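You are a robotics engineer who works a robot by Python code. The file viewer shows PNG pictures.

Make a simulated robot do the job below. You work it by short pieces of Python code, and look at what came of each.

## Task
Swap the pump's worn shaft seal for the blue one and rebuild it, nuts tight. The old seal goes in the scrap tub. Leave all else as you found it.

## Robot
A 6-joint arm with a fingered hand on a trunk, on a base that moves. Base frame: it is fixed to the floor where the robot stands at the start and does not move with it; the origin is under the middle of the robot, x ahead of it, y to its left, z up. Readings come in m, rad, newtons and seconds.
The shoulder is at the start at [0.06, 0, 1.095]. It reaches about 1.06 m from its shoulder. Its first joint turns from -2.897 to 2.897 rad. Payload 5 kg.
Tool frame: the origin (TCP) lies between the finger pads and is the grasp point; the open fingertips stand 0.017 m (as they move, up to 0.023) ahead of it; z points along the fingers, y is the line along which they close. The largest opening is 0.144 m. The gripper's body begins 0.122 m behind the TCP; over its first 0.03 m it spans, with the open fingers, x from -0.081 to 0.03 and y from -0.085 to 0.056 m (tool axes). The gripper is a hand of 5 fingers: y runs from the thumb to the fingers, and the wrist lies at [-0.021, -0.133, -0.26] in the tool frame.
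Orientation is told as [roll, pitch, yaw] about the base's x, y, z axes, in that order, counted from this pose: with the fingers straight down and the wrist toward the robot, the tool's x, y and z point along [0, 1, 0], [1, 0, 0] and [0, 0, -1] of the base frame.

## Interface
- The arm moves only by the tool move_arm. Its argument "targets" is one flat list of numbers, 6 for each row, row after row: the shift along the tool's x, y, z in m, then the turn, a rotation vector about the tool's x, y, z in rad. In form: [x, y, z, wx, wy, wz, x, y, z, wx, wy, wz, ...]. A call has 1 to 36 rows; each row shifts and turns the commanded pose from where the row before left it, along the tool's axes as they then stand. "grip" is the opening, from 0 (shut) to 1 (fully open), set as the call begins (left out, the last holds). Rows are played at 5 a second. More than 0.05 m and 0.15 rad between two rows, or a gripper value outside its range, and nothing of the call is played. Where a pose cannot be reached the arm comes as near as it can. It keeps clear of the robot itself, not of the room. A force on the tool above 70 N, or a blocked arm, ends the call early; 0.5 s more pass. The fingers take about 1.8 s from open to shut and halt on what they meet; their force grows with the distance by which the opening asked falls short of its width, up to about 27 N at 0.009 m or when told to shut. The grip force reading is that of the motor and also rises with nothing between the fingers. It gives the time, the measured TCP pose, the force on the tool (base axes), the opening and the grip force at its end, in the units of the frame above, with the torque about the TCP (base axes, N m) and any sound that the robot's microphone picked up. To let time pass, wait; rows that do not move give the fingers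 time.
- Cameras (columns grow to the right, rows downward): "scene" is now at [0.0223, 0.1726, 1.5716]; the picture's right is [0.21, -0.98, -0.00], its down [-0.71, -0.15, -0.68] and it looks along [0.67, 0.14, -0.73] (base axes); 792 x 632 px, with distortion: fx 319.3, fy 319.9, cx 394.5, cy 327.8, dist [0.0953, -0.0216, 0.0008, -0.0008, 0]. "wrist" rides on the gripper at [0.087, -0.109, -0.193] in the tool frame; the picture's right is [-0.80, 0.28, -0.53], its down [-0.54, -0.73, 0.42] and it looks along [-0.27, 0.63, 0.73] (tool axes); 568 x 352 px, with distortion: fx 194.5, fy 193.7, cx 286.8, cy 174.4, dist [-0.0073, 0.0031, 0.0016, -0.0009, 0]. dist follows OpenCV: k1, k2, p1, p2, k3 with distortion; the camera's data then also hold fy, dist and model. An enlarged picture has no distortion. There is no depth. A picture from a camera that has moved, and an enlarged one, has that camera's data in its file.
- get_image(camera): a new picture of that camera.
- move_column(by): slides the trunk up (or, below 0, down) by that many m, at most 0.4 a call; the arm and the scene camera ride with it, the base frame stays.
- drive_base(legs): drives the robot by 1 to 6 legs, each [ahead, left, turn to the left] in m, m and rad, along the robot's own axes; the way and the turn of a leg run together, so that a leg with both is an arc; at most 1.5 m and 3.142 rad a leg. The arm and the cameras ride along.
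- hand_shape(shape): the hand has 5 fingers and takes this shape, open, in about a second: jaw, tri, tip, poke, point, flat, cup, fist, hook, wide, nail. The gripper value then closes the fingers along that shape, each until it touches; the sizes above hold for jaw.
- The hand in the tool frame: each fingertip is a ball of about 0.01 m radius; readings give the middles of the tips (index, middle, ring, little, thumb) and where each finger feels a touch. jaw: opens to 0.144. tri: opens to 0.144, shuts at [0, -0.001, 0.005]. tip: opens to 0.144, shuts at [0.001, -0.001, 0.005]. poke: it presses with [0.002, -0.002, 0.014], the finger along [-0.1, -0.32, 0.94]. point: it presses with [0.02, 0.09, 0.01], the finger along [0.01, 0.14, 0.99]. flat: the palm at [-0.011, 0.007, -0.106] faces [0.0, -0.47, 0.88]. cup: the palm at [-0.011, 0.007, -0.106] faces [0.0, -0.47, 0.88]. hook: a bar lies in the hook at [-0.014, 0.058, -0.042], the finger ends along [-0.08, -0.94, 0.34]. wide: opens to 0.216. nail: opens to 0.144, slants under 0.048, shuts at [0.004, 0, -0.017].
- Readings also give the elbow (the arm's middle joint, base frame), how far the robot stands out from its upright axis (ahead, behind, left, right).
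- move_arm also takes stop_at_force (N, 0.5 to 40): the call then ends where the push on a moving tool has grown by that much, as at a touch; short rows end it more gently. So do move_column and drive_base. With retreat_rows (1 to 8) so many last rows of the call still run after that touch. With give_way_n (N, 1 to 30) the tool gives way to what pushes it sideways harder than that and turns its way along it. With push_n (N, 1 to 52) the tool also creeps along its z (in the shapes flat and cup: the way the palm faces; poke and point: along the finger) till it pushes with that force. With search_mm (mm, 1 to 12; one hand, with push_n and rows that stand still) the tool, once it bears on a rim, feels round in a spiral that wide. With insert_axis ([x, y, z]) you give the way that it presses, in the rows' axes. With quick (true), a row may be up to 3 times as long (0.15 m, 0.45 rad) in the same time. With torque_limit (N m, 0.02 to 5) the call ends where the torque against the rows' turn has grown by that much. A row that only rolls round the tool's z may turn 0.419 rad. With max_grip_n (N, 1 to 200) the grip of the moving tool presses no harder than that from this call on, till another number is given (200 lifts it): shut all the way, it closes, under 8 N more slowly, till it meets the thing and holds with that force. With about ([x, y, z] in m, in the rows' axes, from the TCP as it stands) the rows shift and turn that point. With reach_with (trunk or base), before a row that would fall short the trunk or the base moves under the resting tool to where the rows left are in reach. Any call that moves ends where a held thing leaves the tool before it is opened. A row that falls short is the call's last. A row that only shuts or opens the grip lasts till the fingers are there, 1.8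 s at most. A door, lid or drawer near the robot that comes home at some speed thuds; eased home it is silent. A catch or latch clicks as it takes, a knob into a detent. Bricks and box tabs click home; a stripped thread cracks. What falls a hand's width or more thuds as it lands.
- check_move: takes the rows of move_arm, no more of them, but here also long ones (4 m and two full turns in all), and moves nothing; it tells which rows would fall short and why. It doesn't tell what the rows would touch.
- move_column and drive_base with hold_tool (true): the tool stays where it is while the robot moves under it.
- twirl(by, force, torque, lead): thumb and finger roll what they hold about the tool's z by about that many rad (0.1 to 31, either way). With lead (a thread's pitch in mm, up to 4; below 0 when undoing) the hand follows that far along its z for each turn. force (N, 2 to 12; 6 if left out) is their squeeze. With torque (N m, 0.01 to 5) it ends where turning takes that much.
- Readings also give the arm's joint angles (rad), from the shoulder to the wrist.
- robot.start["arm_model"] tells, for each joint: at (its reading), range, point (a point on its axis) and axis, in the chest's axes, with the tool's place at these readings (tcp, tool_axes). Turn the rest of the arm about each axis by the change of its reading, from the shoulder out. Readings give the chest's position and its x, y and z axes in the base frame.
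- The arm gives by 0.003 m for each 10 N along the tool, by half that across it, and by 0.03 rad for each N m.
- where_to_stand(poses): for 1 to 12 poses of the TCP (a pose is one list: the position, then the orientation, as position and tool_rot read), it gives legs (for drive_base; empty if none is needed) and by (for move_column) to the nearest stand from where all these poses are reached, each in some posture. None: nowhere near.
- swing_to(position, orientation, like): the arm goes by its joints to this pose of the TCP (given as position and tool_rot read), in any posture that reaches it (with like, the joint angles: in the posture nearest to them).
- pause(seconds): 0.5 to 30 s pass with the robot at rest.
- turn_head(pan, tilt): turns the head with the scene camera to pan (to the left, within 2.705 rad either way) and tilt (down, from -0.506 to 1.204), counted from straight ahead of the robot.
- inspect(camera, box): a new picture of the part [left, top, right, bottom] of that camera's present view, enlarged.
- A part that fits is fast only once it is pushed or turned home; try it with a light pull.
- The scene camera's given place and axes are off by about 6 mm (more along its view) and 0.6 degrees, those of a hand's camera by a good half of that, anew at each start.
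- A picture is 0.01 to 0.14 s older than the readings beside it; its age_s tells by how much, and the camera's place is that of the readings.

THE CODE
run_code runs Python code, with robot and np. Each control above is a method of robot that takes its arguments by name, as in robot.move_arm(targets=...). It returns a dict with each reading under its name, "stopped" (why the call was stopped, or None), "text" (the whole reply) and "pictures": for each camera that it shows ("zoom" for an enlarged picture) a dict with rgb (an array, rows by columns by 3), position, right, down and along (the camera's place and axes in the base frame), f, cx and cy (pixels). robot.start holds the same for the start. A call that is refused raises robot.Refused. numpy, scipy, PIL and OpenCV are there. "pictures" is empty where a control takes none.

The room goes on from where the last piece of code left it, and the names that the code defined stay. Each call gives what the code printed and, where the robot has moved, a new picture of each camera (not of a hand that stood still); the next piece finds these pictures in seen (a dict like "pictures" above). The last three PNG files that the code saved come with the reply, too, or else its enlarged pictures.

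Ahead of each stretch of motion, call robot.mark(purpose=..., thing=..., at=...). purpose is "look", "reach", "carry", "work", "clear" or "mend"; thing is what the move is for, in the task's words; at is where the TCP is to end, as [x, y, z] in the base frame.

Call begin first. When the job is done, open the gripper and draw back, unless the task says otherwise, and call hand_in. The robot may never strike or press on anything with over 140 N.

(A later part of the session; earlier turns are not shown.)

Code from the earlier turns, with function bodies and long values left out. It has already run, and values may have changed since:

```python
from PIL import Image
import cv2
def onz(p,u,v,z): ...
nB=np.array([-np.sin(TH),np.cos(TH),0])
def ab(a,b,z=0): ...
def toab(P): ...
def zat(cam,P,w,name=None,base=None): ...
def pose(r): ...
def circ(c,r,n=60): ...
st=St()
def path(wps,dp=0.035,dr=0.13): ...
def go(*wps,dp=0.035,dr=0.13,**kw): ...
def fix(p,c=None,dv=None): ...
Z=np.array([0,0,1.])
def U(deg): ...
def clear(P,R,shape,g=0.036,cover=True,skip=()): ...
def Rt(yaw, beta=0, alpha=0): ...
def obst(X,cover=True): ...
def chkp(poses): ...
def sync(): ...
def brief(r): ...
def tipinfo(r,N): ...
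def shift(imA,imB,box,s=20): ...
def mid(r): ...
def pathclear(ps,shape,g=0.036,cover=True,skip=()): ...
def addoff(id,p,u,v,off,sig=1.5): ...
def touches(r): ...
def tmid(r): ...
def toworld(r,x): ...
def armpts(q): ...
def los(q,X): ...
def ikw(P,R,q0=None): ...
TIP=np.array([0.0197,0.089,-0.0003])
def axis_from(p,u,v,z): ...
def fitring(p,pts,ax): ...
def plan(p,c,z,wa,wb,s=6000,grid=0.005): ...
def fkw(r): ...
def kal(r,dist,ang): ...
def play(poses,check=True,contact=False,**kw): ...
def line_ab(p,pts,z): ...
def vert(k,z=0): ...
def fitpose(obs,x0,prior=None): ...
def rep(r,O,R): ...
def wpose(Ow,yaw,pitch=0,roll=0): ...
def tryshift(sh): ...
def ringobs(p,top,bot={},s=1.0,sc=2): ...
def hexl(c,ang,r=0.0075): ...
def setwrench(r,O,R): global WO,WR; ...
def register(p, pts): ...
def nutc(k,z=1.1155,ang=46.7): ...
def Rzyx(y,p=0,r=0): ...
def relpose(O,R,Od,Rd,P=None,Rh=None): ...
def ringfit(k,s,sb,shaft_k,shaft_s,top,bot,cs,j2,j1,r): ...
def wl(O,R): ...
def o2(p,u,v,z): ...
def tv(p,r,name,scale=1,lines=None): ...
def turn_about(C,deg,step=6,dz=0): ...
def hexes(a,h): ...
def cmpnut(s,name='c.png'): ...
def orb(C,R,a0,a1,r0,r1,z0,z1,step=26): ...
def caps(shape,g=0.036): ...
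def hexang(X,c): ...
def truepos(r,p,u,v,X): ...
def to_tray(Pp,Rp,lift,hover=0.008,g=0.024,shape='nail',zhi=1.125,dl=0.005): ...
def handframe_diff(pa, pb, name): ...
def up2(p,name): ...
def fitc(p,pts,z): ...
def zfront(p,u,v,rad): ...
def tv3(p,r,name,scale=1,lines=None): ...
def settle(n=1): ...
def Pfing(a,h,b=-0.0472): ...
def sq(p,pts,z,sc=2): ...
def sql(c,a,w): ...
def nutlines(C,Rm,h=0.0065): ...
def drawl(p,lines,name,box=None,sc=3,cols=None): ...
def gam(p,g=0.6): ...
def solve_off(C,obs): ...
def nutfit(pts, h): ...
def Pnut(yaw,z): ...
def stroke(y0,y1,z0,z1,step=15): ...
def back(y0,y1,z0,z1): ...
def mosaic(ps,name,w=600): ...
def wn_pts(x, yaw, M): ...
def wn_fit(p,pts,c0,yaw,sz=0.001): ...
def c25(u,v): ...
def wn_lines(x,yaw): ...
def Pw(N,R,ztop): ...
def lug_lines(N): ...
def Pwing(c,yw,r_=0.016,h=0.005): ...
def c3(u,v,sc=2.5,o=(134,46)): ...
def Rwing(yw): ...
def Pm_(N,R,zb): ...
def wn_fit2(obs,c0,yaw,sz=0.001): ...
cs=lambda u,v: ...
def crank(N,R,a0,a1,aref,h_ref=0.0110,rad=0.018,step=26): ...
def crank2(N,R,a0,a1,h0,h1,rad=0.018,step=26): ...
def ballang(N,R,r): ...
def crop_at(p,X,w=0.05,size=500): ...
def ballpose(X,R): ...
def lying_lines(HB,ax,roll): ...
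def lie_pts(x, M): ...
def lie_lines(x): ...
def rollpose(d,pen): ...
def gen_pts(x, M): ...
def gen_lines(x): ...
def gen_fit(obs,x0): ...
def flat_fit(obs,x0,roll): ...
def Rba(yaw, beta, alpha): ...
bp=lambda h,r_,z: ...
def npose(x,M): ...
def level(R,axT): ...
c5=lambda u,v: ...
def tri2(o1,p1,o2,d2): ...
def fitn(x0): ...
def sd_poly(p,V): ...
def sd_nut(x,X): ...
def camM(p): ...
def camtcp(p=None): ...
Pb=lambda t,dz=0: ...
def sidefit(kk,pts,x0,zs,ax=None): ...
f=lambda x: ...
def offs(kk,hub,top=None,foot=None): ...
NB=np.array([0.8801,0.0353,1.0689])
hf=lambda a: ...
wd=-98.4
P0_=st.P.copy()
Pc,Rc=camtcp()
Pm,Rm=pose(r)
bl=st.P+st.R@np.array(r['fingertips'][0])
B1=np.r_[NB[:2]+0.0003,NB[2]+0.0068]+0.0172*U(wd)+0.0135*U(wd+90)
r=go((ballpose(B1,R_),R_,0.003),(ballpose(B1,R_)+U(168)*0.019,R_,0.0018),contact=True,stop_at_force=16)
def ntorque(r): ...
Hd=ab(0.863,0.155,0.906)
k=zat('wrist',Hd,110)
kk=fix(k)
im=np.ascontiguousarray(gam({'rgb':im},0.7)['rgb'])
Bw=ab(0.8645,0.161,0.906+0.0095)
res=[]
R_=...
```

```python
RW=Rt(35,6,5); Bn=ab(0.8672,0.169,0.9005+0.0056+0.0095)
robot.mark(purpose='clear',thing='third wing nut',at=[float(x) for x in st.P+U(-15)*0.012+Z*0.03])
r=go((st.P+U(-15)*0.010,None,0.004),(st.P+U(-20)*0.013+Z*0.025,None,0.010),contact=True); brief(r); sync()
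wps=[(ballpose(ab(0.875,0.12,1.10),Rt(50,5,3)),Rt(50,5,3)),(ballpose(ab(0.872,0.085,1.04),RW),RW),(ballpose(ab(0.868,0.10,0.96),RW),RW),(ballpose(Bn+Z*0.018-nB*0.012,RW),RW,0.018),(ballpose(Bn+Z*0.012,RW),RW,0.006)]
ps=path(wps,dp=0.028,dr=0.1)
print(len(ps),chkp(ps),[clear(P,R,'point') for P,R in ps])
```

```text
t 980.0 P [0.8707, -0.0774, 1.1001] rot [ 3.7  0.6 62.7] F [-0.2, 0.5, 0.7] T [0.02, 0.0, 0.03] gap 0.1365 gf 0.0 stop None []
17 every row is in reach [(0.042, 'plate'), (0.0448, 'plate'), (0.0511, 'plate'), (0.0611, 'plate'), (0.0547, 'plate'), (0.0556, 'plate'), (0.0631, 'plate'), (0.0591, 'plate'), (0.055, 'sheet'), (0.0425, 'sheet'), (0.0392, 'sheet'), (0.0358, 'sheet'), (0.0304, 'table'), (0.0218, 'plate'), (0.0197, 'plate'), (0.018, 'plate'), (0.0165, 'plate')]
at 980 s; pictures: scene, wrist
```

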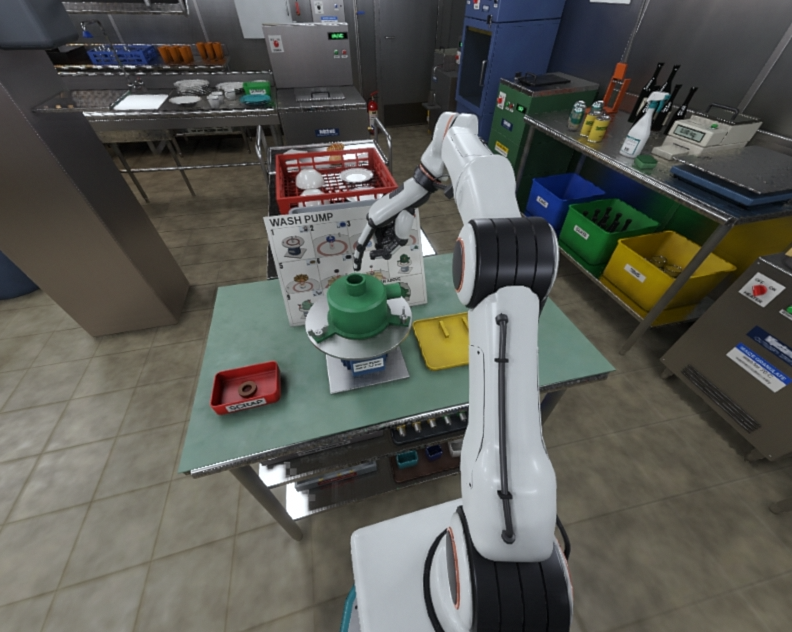

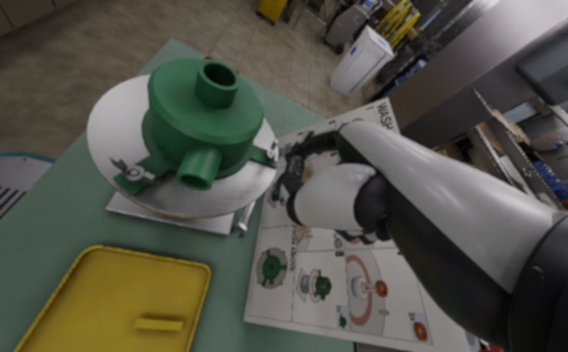

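```python
RW=Rt(37,7,6); Bn=ab(0.867,0.1675,0.9005+0.0056+0.0095)
P=ballpose(Bn,RW); C=caps('point'); X=C[:,:3]@RW.T+P; print({k_:round(float((v-C[:,3]).min()),4) for k_,v in obst(X,True).items()}, 'sheet(other fingers)',(obst(X)['sheet']-C[:,3])[18:].min())
robot.mark(purpose='mend',thing='dropped wrench',at=[float(x) for x in P])
wps=[(ballpose(ab(0.875,0.12,1.10),Rt(50,5,3)),Rt(50,5,3)),(ballpose(ab(0.872,0.085,1.04),RW),RW),(ballpose(ab(0.866,0.10,0.96),RW),RW),(ballpose(Bn+Z*0.016-nB*0.030,RW),RW,0.016)]
r=go(*wps,dp=0.028,dr=0.1); brief(r)
r=go((ballpose(Bn+Z*0.008,RW),RW,0.005),stop_at_force=4); brief(r)
Pc,Rc=camtcp(); bl=Pc+Rc@TIP; print(np.round(toab(bl),4),bl[2],np.round(toab(toworld(r,TIP)),4))
k=zat('wrist',Bn,130); kk=fix(k); drawl(gam(kk,0.6),[circ(np.r_[bl[:2],0.906],0.004),circ(bl,0.0095)],'a.png',(134,46,434,306),sc=2.5)
s_=zat('scene',Bn,70); Image.fromarray(gam(s_,0.7)['rgb']).save('b.png')
```

```text
{'plate': 0.0281, 'motor': 0.0534, 'table': 0.0058, 'cover': 0.0826, 'inlet': 0.1238, 'pipe': 0.0809, 'sheet': 0.0179} sheet(other fingers) 0.017894366973268395
t 983.1 P [0.8173, -0.1306, 0.9204] rot [ 6.9 -6.1 36.9] F [-0.4, -0.6, 1.0] T [0.0, 0.0, -0.01] gap 0.1365 gf 0.1 stop None []
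t 985.0 P [0.8242, -0.103, 0.9118] rot [ 6.9 -6.1 36.9] F [0.3, -0.1, 0.7] T [0.01, -0.04, 0.0] gap 0.1365 gf 0.3 stop None []
[0.868  0.1663] 0.9233463005895438 [0.8678 0.1666]
at 985 s; pictures: scene, wrist, a.png, b.png
```

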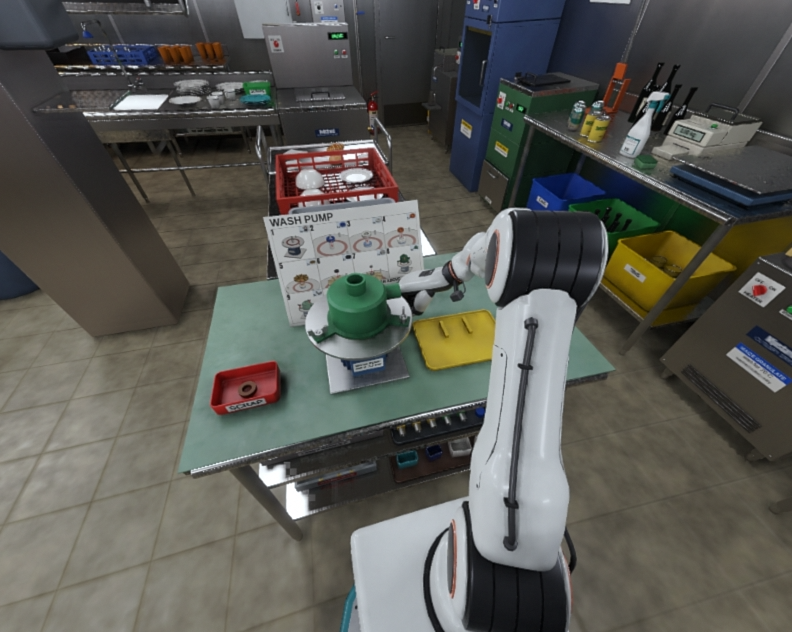

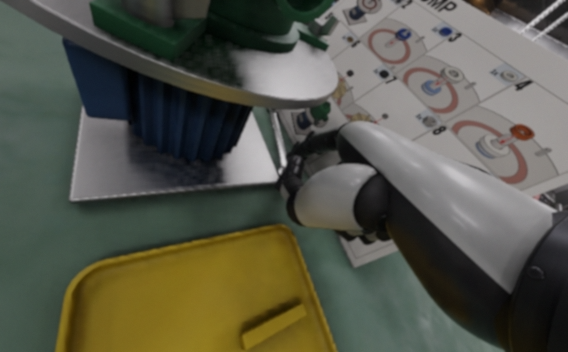

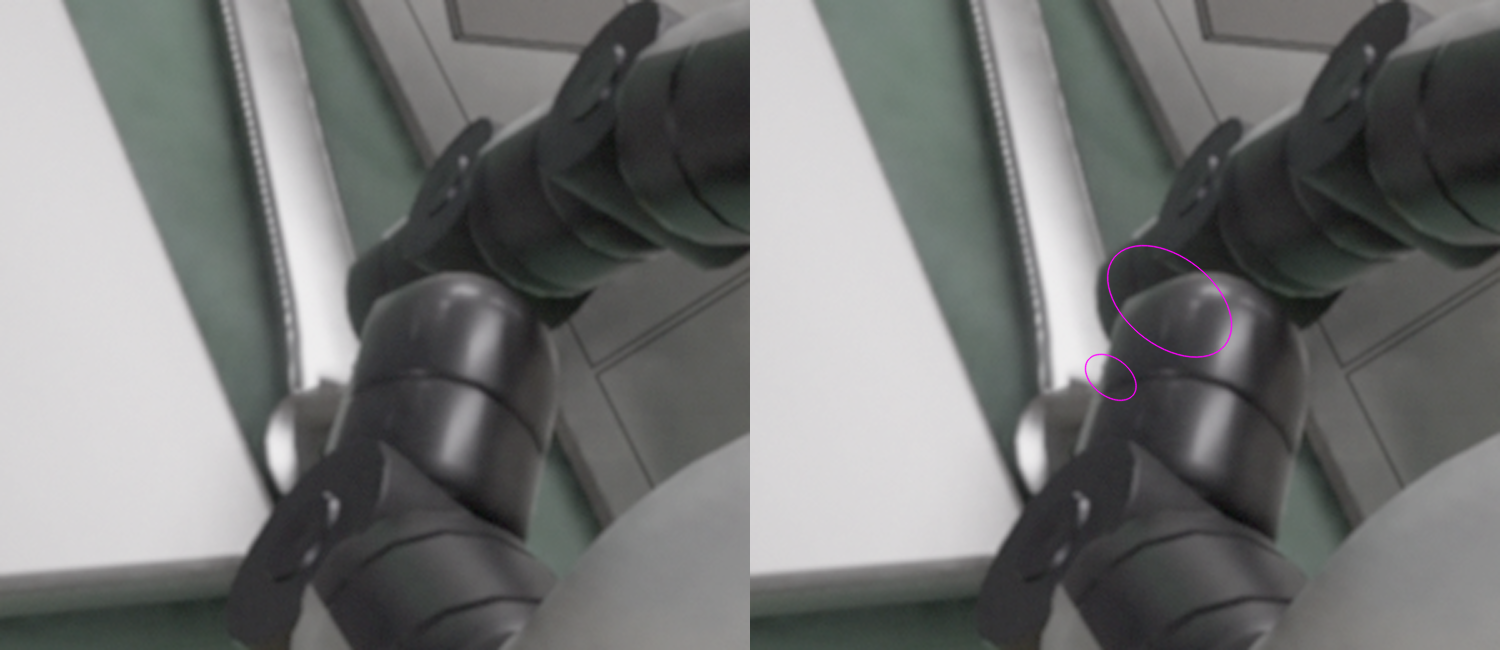

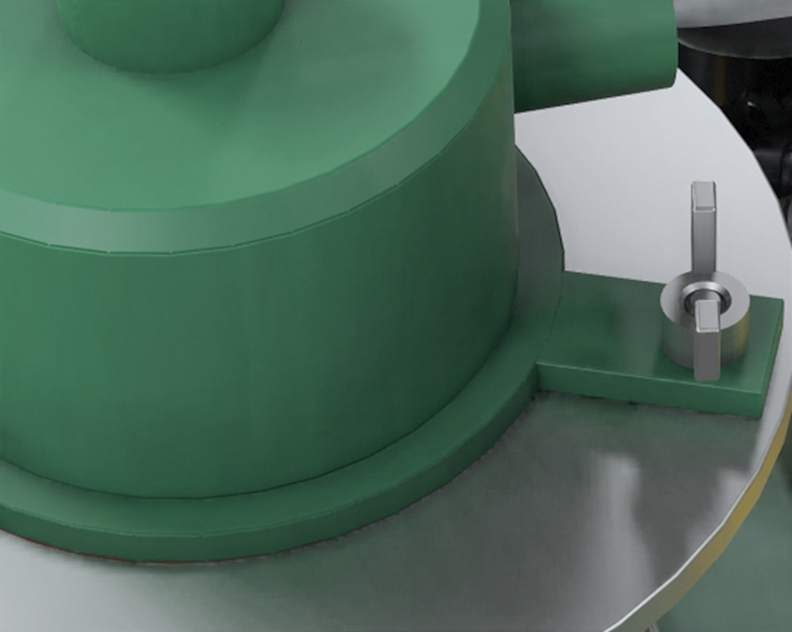

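```python
r=go((st.P-Z*0.012+nB*0.001,None,0.002),contact=True,stop_at_force=2.5); brief(r); zb=(st.P+RW@TIP)[2]; print(zb)
ps=path([(ballpose(ab(0.868,0.13,zb),RW),RW,0.007),(ballpose(ab(0.864,0.085,zb),RW),RW,0.011)])
r=play(ps,push_n=4); brief(r)
Pc,Rc=camtcp(); bl=Pc+Rc@TIP; print(np.round(toab(bl),4),bl[2])
k=zat('wrist',bl+nB*0.05,220); kk=fix(k); Image.fromarray(gam(k,0.7)['rgb']).resize((1136,704),Image.BICUBIC).save('a.png')
```

```text
t 986.8 P [0.8236, -0.1006, 0.9007] rot [ 6.9 -6.4 37. ] F [-0.6, -0.2, 1.3] T [0.18, -0.18, 0.03] gap 0.1365 gf 0.1 stop None ['touch: [[0.0179, 0.0874, 0.0062], -, -, -, -]']
0.9116999232085664
t 989.5 P [0.803, -0.178, 0.8994] rot [ 7.5 -7.6 37. ] F [0.4, 2.8, 11.0] T [0.72, -0.64, 0.11] gap 0.0003 gf 0.0 stop None ['touch: [[0.018, 0.0871, 0.0063], -, -, -, -]']
[0.8648 0.0907] 0.9114364145026151
at 989 s; pictures: scene, wrist, a.png
```

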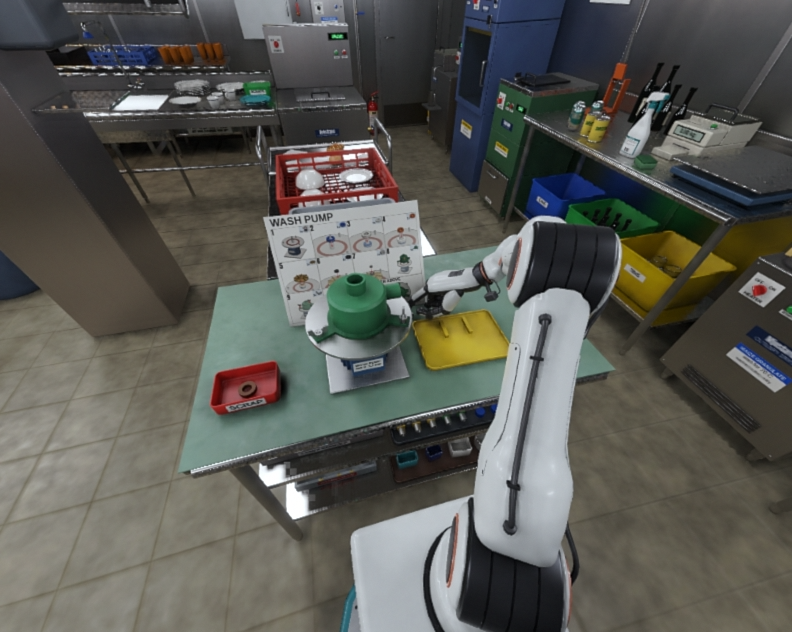

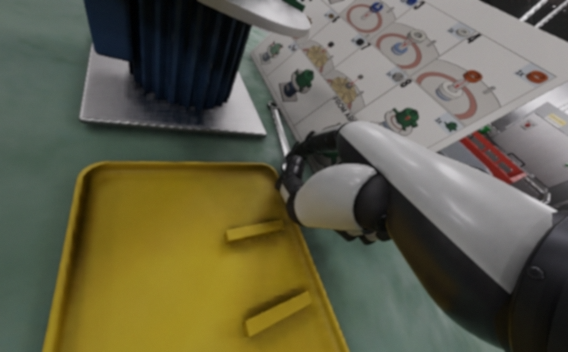

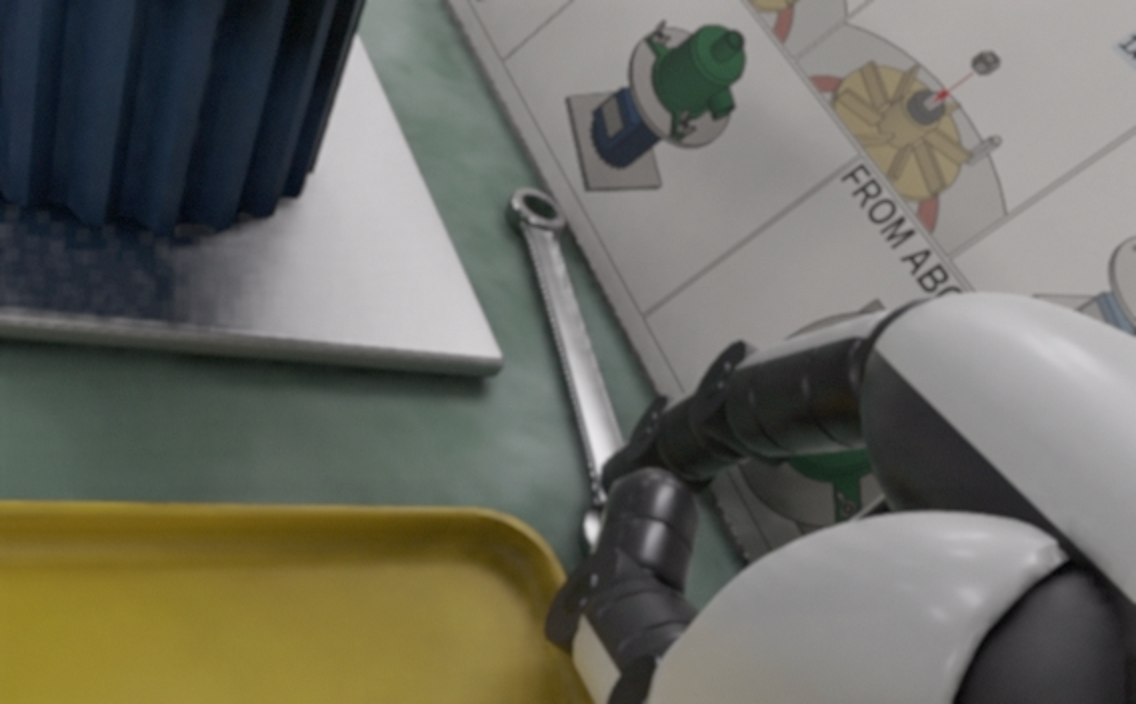

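```python
st.R=RW; zb=(st.P+RW@TIP)[2]; b0=st.P+RW@TIP; print(zb,np.round(toab(b0),4))
a0_,b0_=toab(b0)
ps=path([(ballpose(ab(a0_,b0_-0.01,zb+0.0012),RW),RW,0.005),(ballpose(ab(0.862,0.02,zb+0.0015),RW),RW,0.012),(ballpose(ab(0.864,-0.06,zb+0.0015),RW),RW,0.012)])
r=play(ps,push_n=3.5); brief(r)
Pc,Rc=camtcp(); bl=Pc+Rc@TIP; print(np.round(toab(bl),4),bl[2])
k=zat('wrist',bl+nB*0.05,220); kk=fix(k); Image.fromarray(gam(k,0.7)['rgb']).resize((1136,704),Image.BICUBIC).save('a.png')
s_=zat('scene',bl+nB*0.05,130); Image.fromarray(gam(s_,0.7)['rgb']).save('b.png')
```

```text
0.9107987820413788 [0.864  0.0851]
t 993.0 P [0.7716, -0.3189, 0.8979] rot [ 7.6 -7.8 37.1] F [1.2, 1.9, 12.2] T [0.77, -0.67, 0.06] gap 0.0003 gf 0.1 stop None ['touch: [[0.0183, 0.0879, 0.0052], -, -, -, -]']
[ 0.8651 -0.0569] 0.9111821186111966
at 993 s; pictures: scene, wrist, a.png, b.png
```

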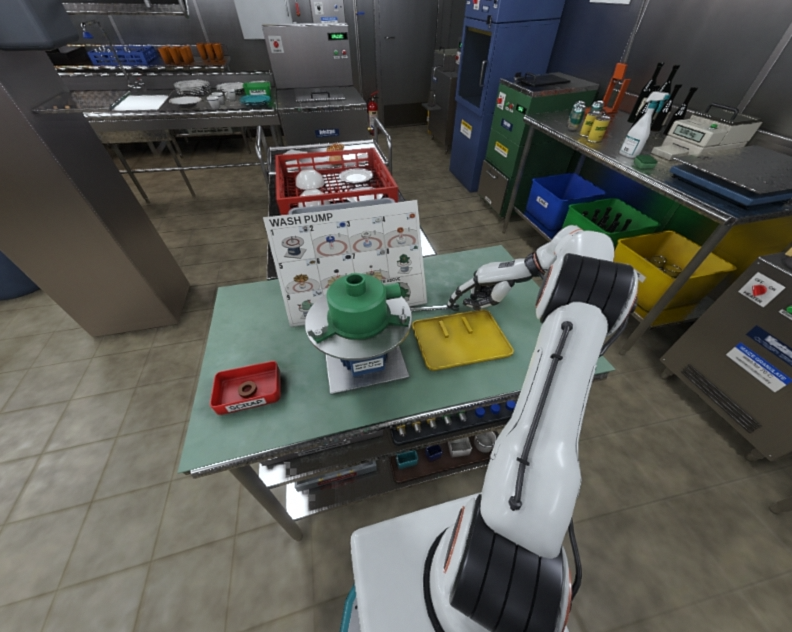

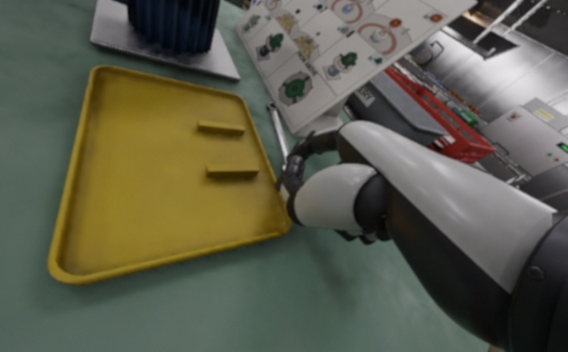

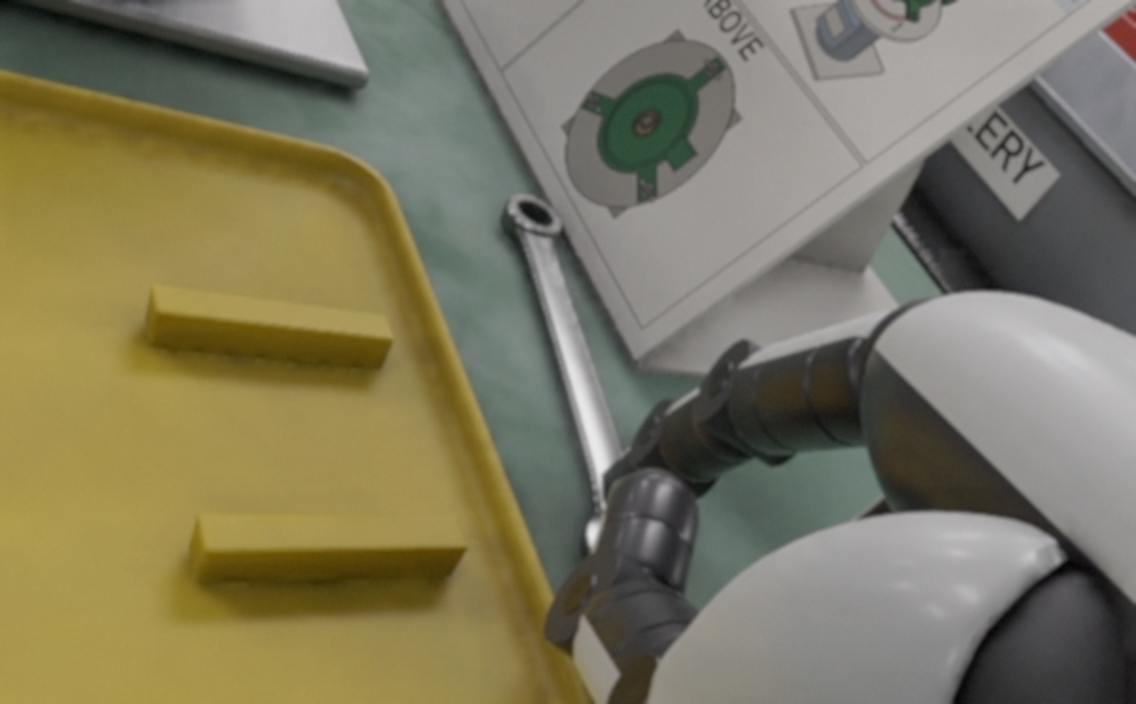

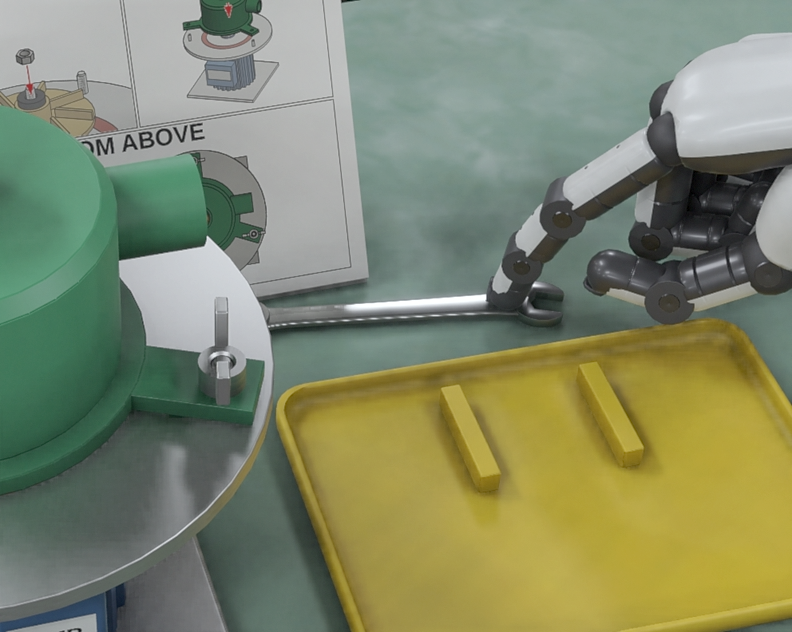

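```python
print(st.P,pose(r)[0]); st.R=RW; b0=st.P+RW@TIP; a0_,b0_=toab(b0); zb=b0[2]+0.003
RW2=Rt(45,7,6)
ps=path([(ballpose(ab(a0_,b0_-0.008,zb),RW),RW,0.004),(ballpose(ab(0.868,-0.115,zb),RW2),RW2,0.011),(ballpose(ab(0.885,-0.150,zb),RW2),RW2,0.011),(ballpose(ab(0.910,-0.175,zb),RW2),RW2,0.010)],dr=0.04)
r=play(ps,contact=True); brief(r)
Pc,Rc=camtcp(); bl=Pc+Rc@TIP; print(np.round(toab(bl),4),bl[2])
k=zat('wrist',bl+nB*0.05,220); kk=fix(k); Image.fromarray(gam(k,0.7)['rgb']).resize((1136,704),Image.BICUBIC).save('a.png')
s_=zat('scene',bl+nB*0.05,100); Image.fromarray(gam(s_,0.7)['rgb']).save('b.png')
```

```text
[ 0.7692 -0.3225  0.8973] [ 0.7716 -0.3189  0.8979]
Traceback (most recent call last):
  File "code347", line 4, in <module>
    r=play(ps,contact=True); brief(r)
  File "code69", line 14, in play
    if not t.startswith('every row'): raise RuntimeError(t)
                                      ^^^^^^^^^^^^^^^^^^^^^
RuntimeError: would fall short: row 9, 10, 11, 12, 13, 14, 15, 16 (row 9: the arm is stretched; short by 0.005 m and 0.0 rad; no clear posture reaches the last pose from here; it does with the base 0.2 m ahead and 0.0 to the left; it does with the tool turned by [-0.367, -0.367, -0.052] rad about the base axes; with reach_with the robot looks for a place from which the rows are in reach)
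at 993 s; pictures: scene, wrist
```

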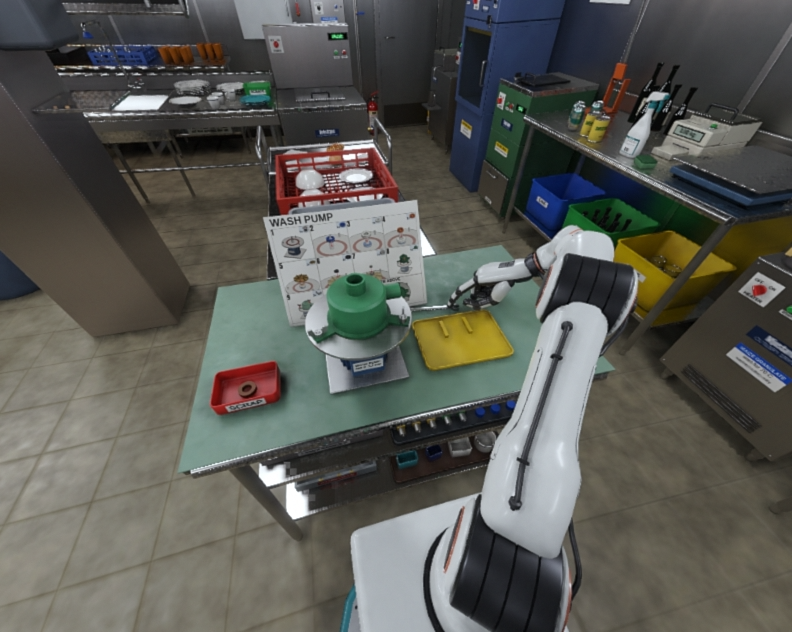

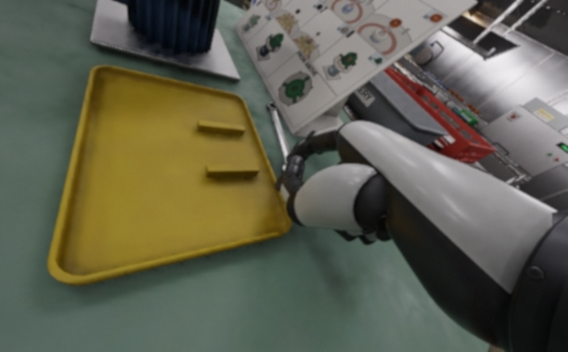

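```python
for RW2,RW3,fa in ((Rt(35,-4,6),Rt(30,-8,6),0.895),(Rt(36,-8,6),Rt(35,-14,6),0.90),(Rt(34,0,6),Rt(22,-4,6),0.885)):
    ps=path([(ballpose(ab(a0_,b0_-0.008,zb),RW),RW,0.004),(ballpose(ab(0.864,-0.148,zb),RW2),RW2,0.011),(ballpose(ab(fa,-0.168,zb),RW3),RW3,0.008)],dr=0.04)
    print(len(ps),chkp(ps)[:200]); q=ikw(*ps[-1]); print(np.round(q[0] if isinstance(q,tuple) else q,2))
print(st.r['joint angles'])
```

```text
15 every row is in reach
[ 0.79  0.9   0.    1.11  0.47  1.34 -2.33]
16 every row is in reach
[ 0.78  0.89  0.    1.12  0.51  1.31 -2.46]
17 every row is in reach
[ 0.8   0.82  0.    1.24  0.52  1.25 -2.21]
[0.702, 0.922, 0.0, 1.103, 0.316, 1.625, -2.309]
at 993 s; pictures: scene, wrist
```

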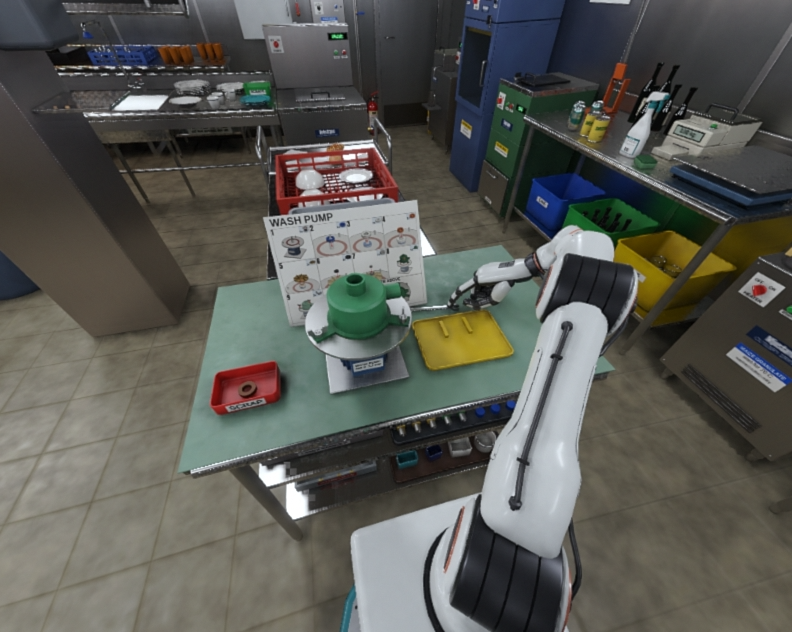

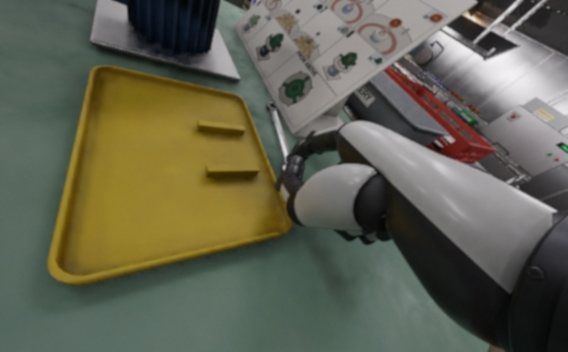

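```python
RW2,RW3=Rt(36.5,-4,6),Rt(31,-8,6)
robot.mark(purpose='mend',thing='dropped wrench',at=[float(x) for x in ballpose(ab(0.897,-0.170,zb),RW3)])
ps=path([(ballpose(ab(a0_,b0_-0.008,zb),RW),RW,0.004),(ballpose(ab(0.864,-0.150,zb),RW2),RW2,0.010),(ballpose(ab(0.897,-0.170,zb),RW3),RW3,0.008)],dr=0.04)
r=play(ps,contact=True); brief(r)
Pc,Rc=camtcp(); bl=Pc+Rc@TIP; print(np.round(toab(bl),4),bl[2])
k=zat('wrist',bl+nB*0.05,220); kk=fix(k); Image.fromarray(gam(k,0.7)['rgb']).resize((1136,704),Image.BICUBIC).save('a.png')
s_=zat('scene',bl+nB*0.05,100); Image.fromarray(gam(s_,0.7)['rgb']).save('b.png')
```

```text
t 997.2 P [0.7699, -0.429, 0.9058] rot [-7.8 -7.2 31.6] F [-2.6, 1.4, 8.2] T [0.53, -0.57, 0.24] gap 0.0003 gf 0.0 stop None ['touch: [[0.021, 0.0891, 0.0085], -, -, -, -]']
[ 0.8976 -0.1684] 0.9143946026149558
at 997 s; pictures: scene, wrist, a.png, b.png
```

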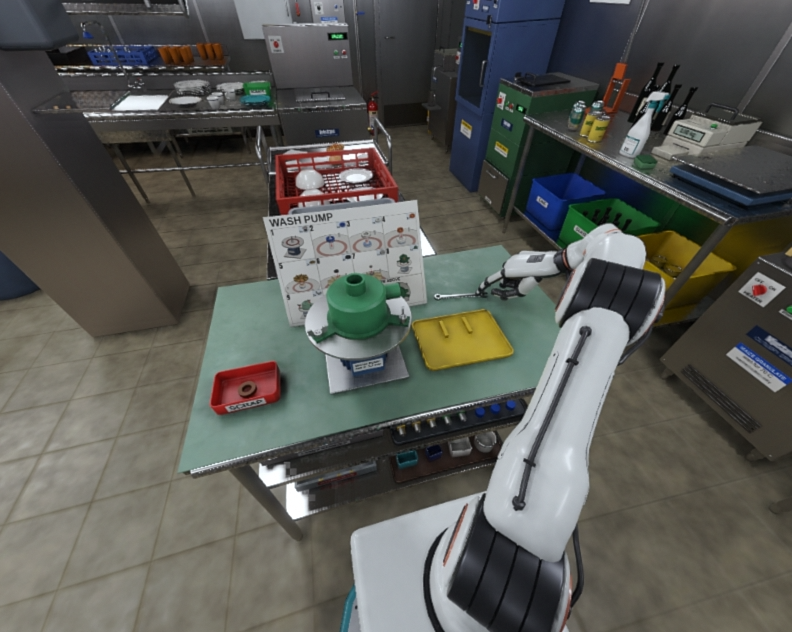

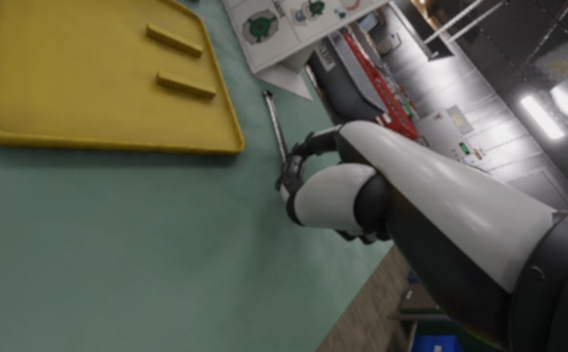

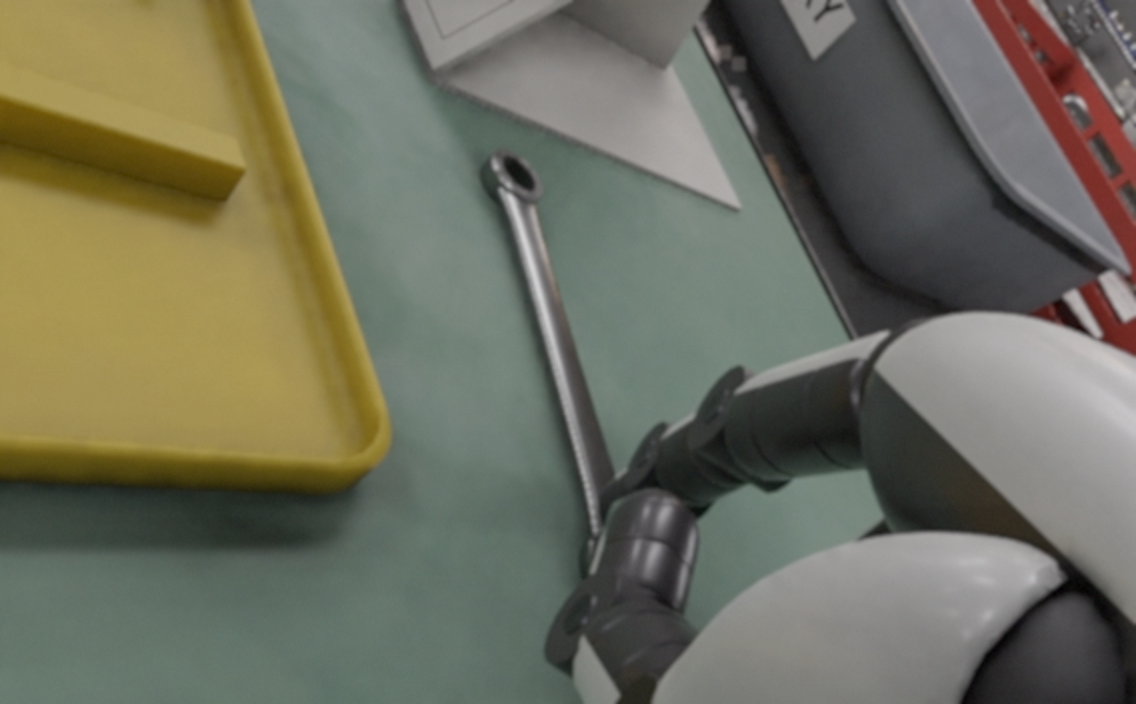

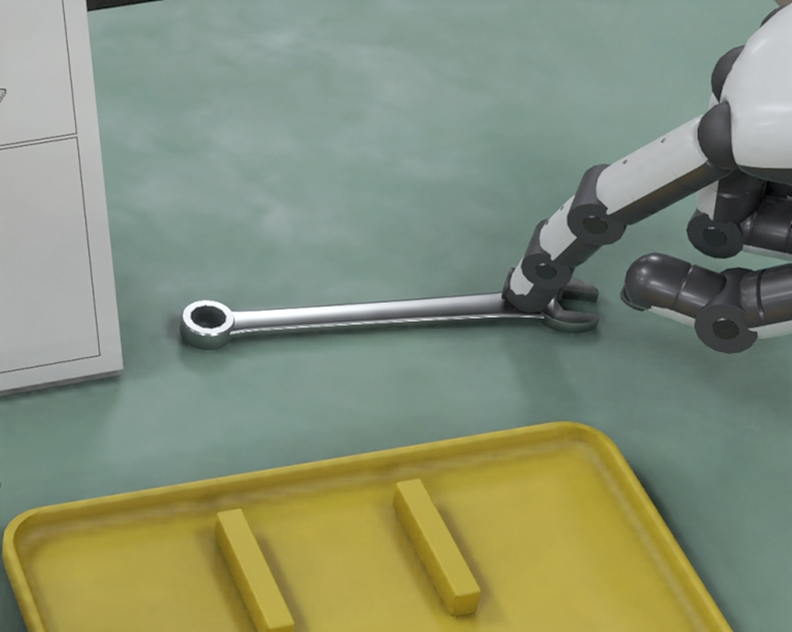

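```python
ss=fix(s_)
rg=onz(ss,208,314,0.9093); h1=onz(ss,240,318,0.9065); h2=onz(ss,500,303,0.906); thr=onz(ss,561,306,0.907)
for n_,q in (('ring',rg),('h1',h1),('h2',h2),('throat',thr)): print(n_,np.round(toab(q),4))
rgw=onz(kk,516/2,173/2,0.9093); print('ring wrist',np.round(toab(rgw),4), [np.round(toab(onz(kk,u/2,v/2,0.906)),4) for u,v in ((523,215),(596,460))])
s2=zat('scene',ab(0.76,-0.04,0.91),75); s2f=fix(s2)
im=plan(s2f,ab(0.75,-0.04,0.9),0.9145,0.13,0.17,s=5500); im=np.ascontiguousarray(gam({'rgb':im},0.9)['rgb'])
for a_ in np.arange(0.69,0.811,0.01): cv2.putText(im,'-%.2f'%a_,(0,int((0.815-a_)*5500)+4),0,0.4,(255,0,255),1)
for b_ in np.arange(-0.12,0.041,0.01): cv2.putText(im,'|%.2f'%b_,(int((0.045-b_)*5500)-2,12),0,0.4,(255,0,255),1)
Image.fromarray(im).save('a.png'); Image.fromarray(s2['rgb']).save('b.png')
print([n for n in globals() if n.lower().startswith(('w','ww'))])
```

```text
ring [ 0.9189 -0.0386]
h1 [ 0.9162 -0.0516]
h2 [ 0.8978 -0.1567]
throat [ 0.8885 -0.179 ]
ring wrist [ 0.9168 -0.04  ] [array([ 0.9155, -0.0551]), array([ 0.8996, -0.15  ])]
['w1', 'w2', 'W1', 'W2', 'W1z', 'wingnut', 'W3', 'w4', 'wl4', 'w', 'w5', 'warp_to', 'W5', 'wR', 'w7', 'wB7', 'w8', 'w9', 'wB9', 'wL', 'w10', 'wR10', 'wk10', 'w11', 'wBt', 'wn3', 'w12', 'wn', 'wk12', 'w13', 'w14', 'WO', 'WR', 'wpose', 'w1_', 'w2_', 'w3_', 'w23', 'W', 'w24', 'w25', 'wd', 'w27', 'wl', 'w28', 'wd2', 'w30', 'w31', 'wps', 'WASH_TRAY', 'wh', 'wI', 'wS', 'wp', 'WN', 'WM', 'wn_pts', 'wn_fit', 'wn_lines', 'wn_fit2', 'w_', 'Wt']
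at 997 s; pictures: a.png, b.png
```

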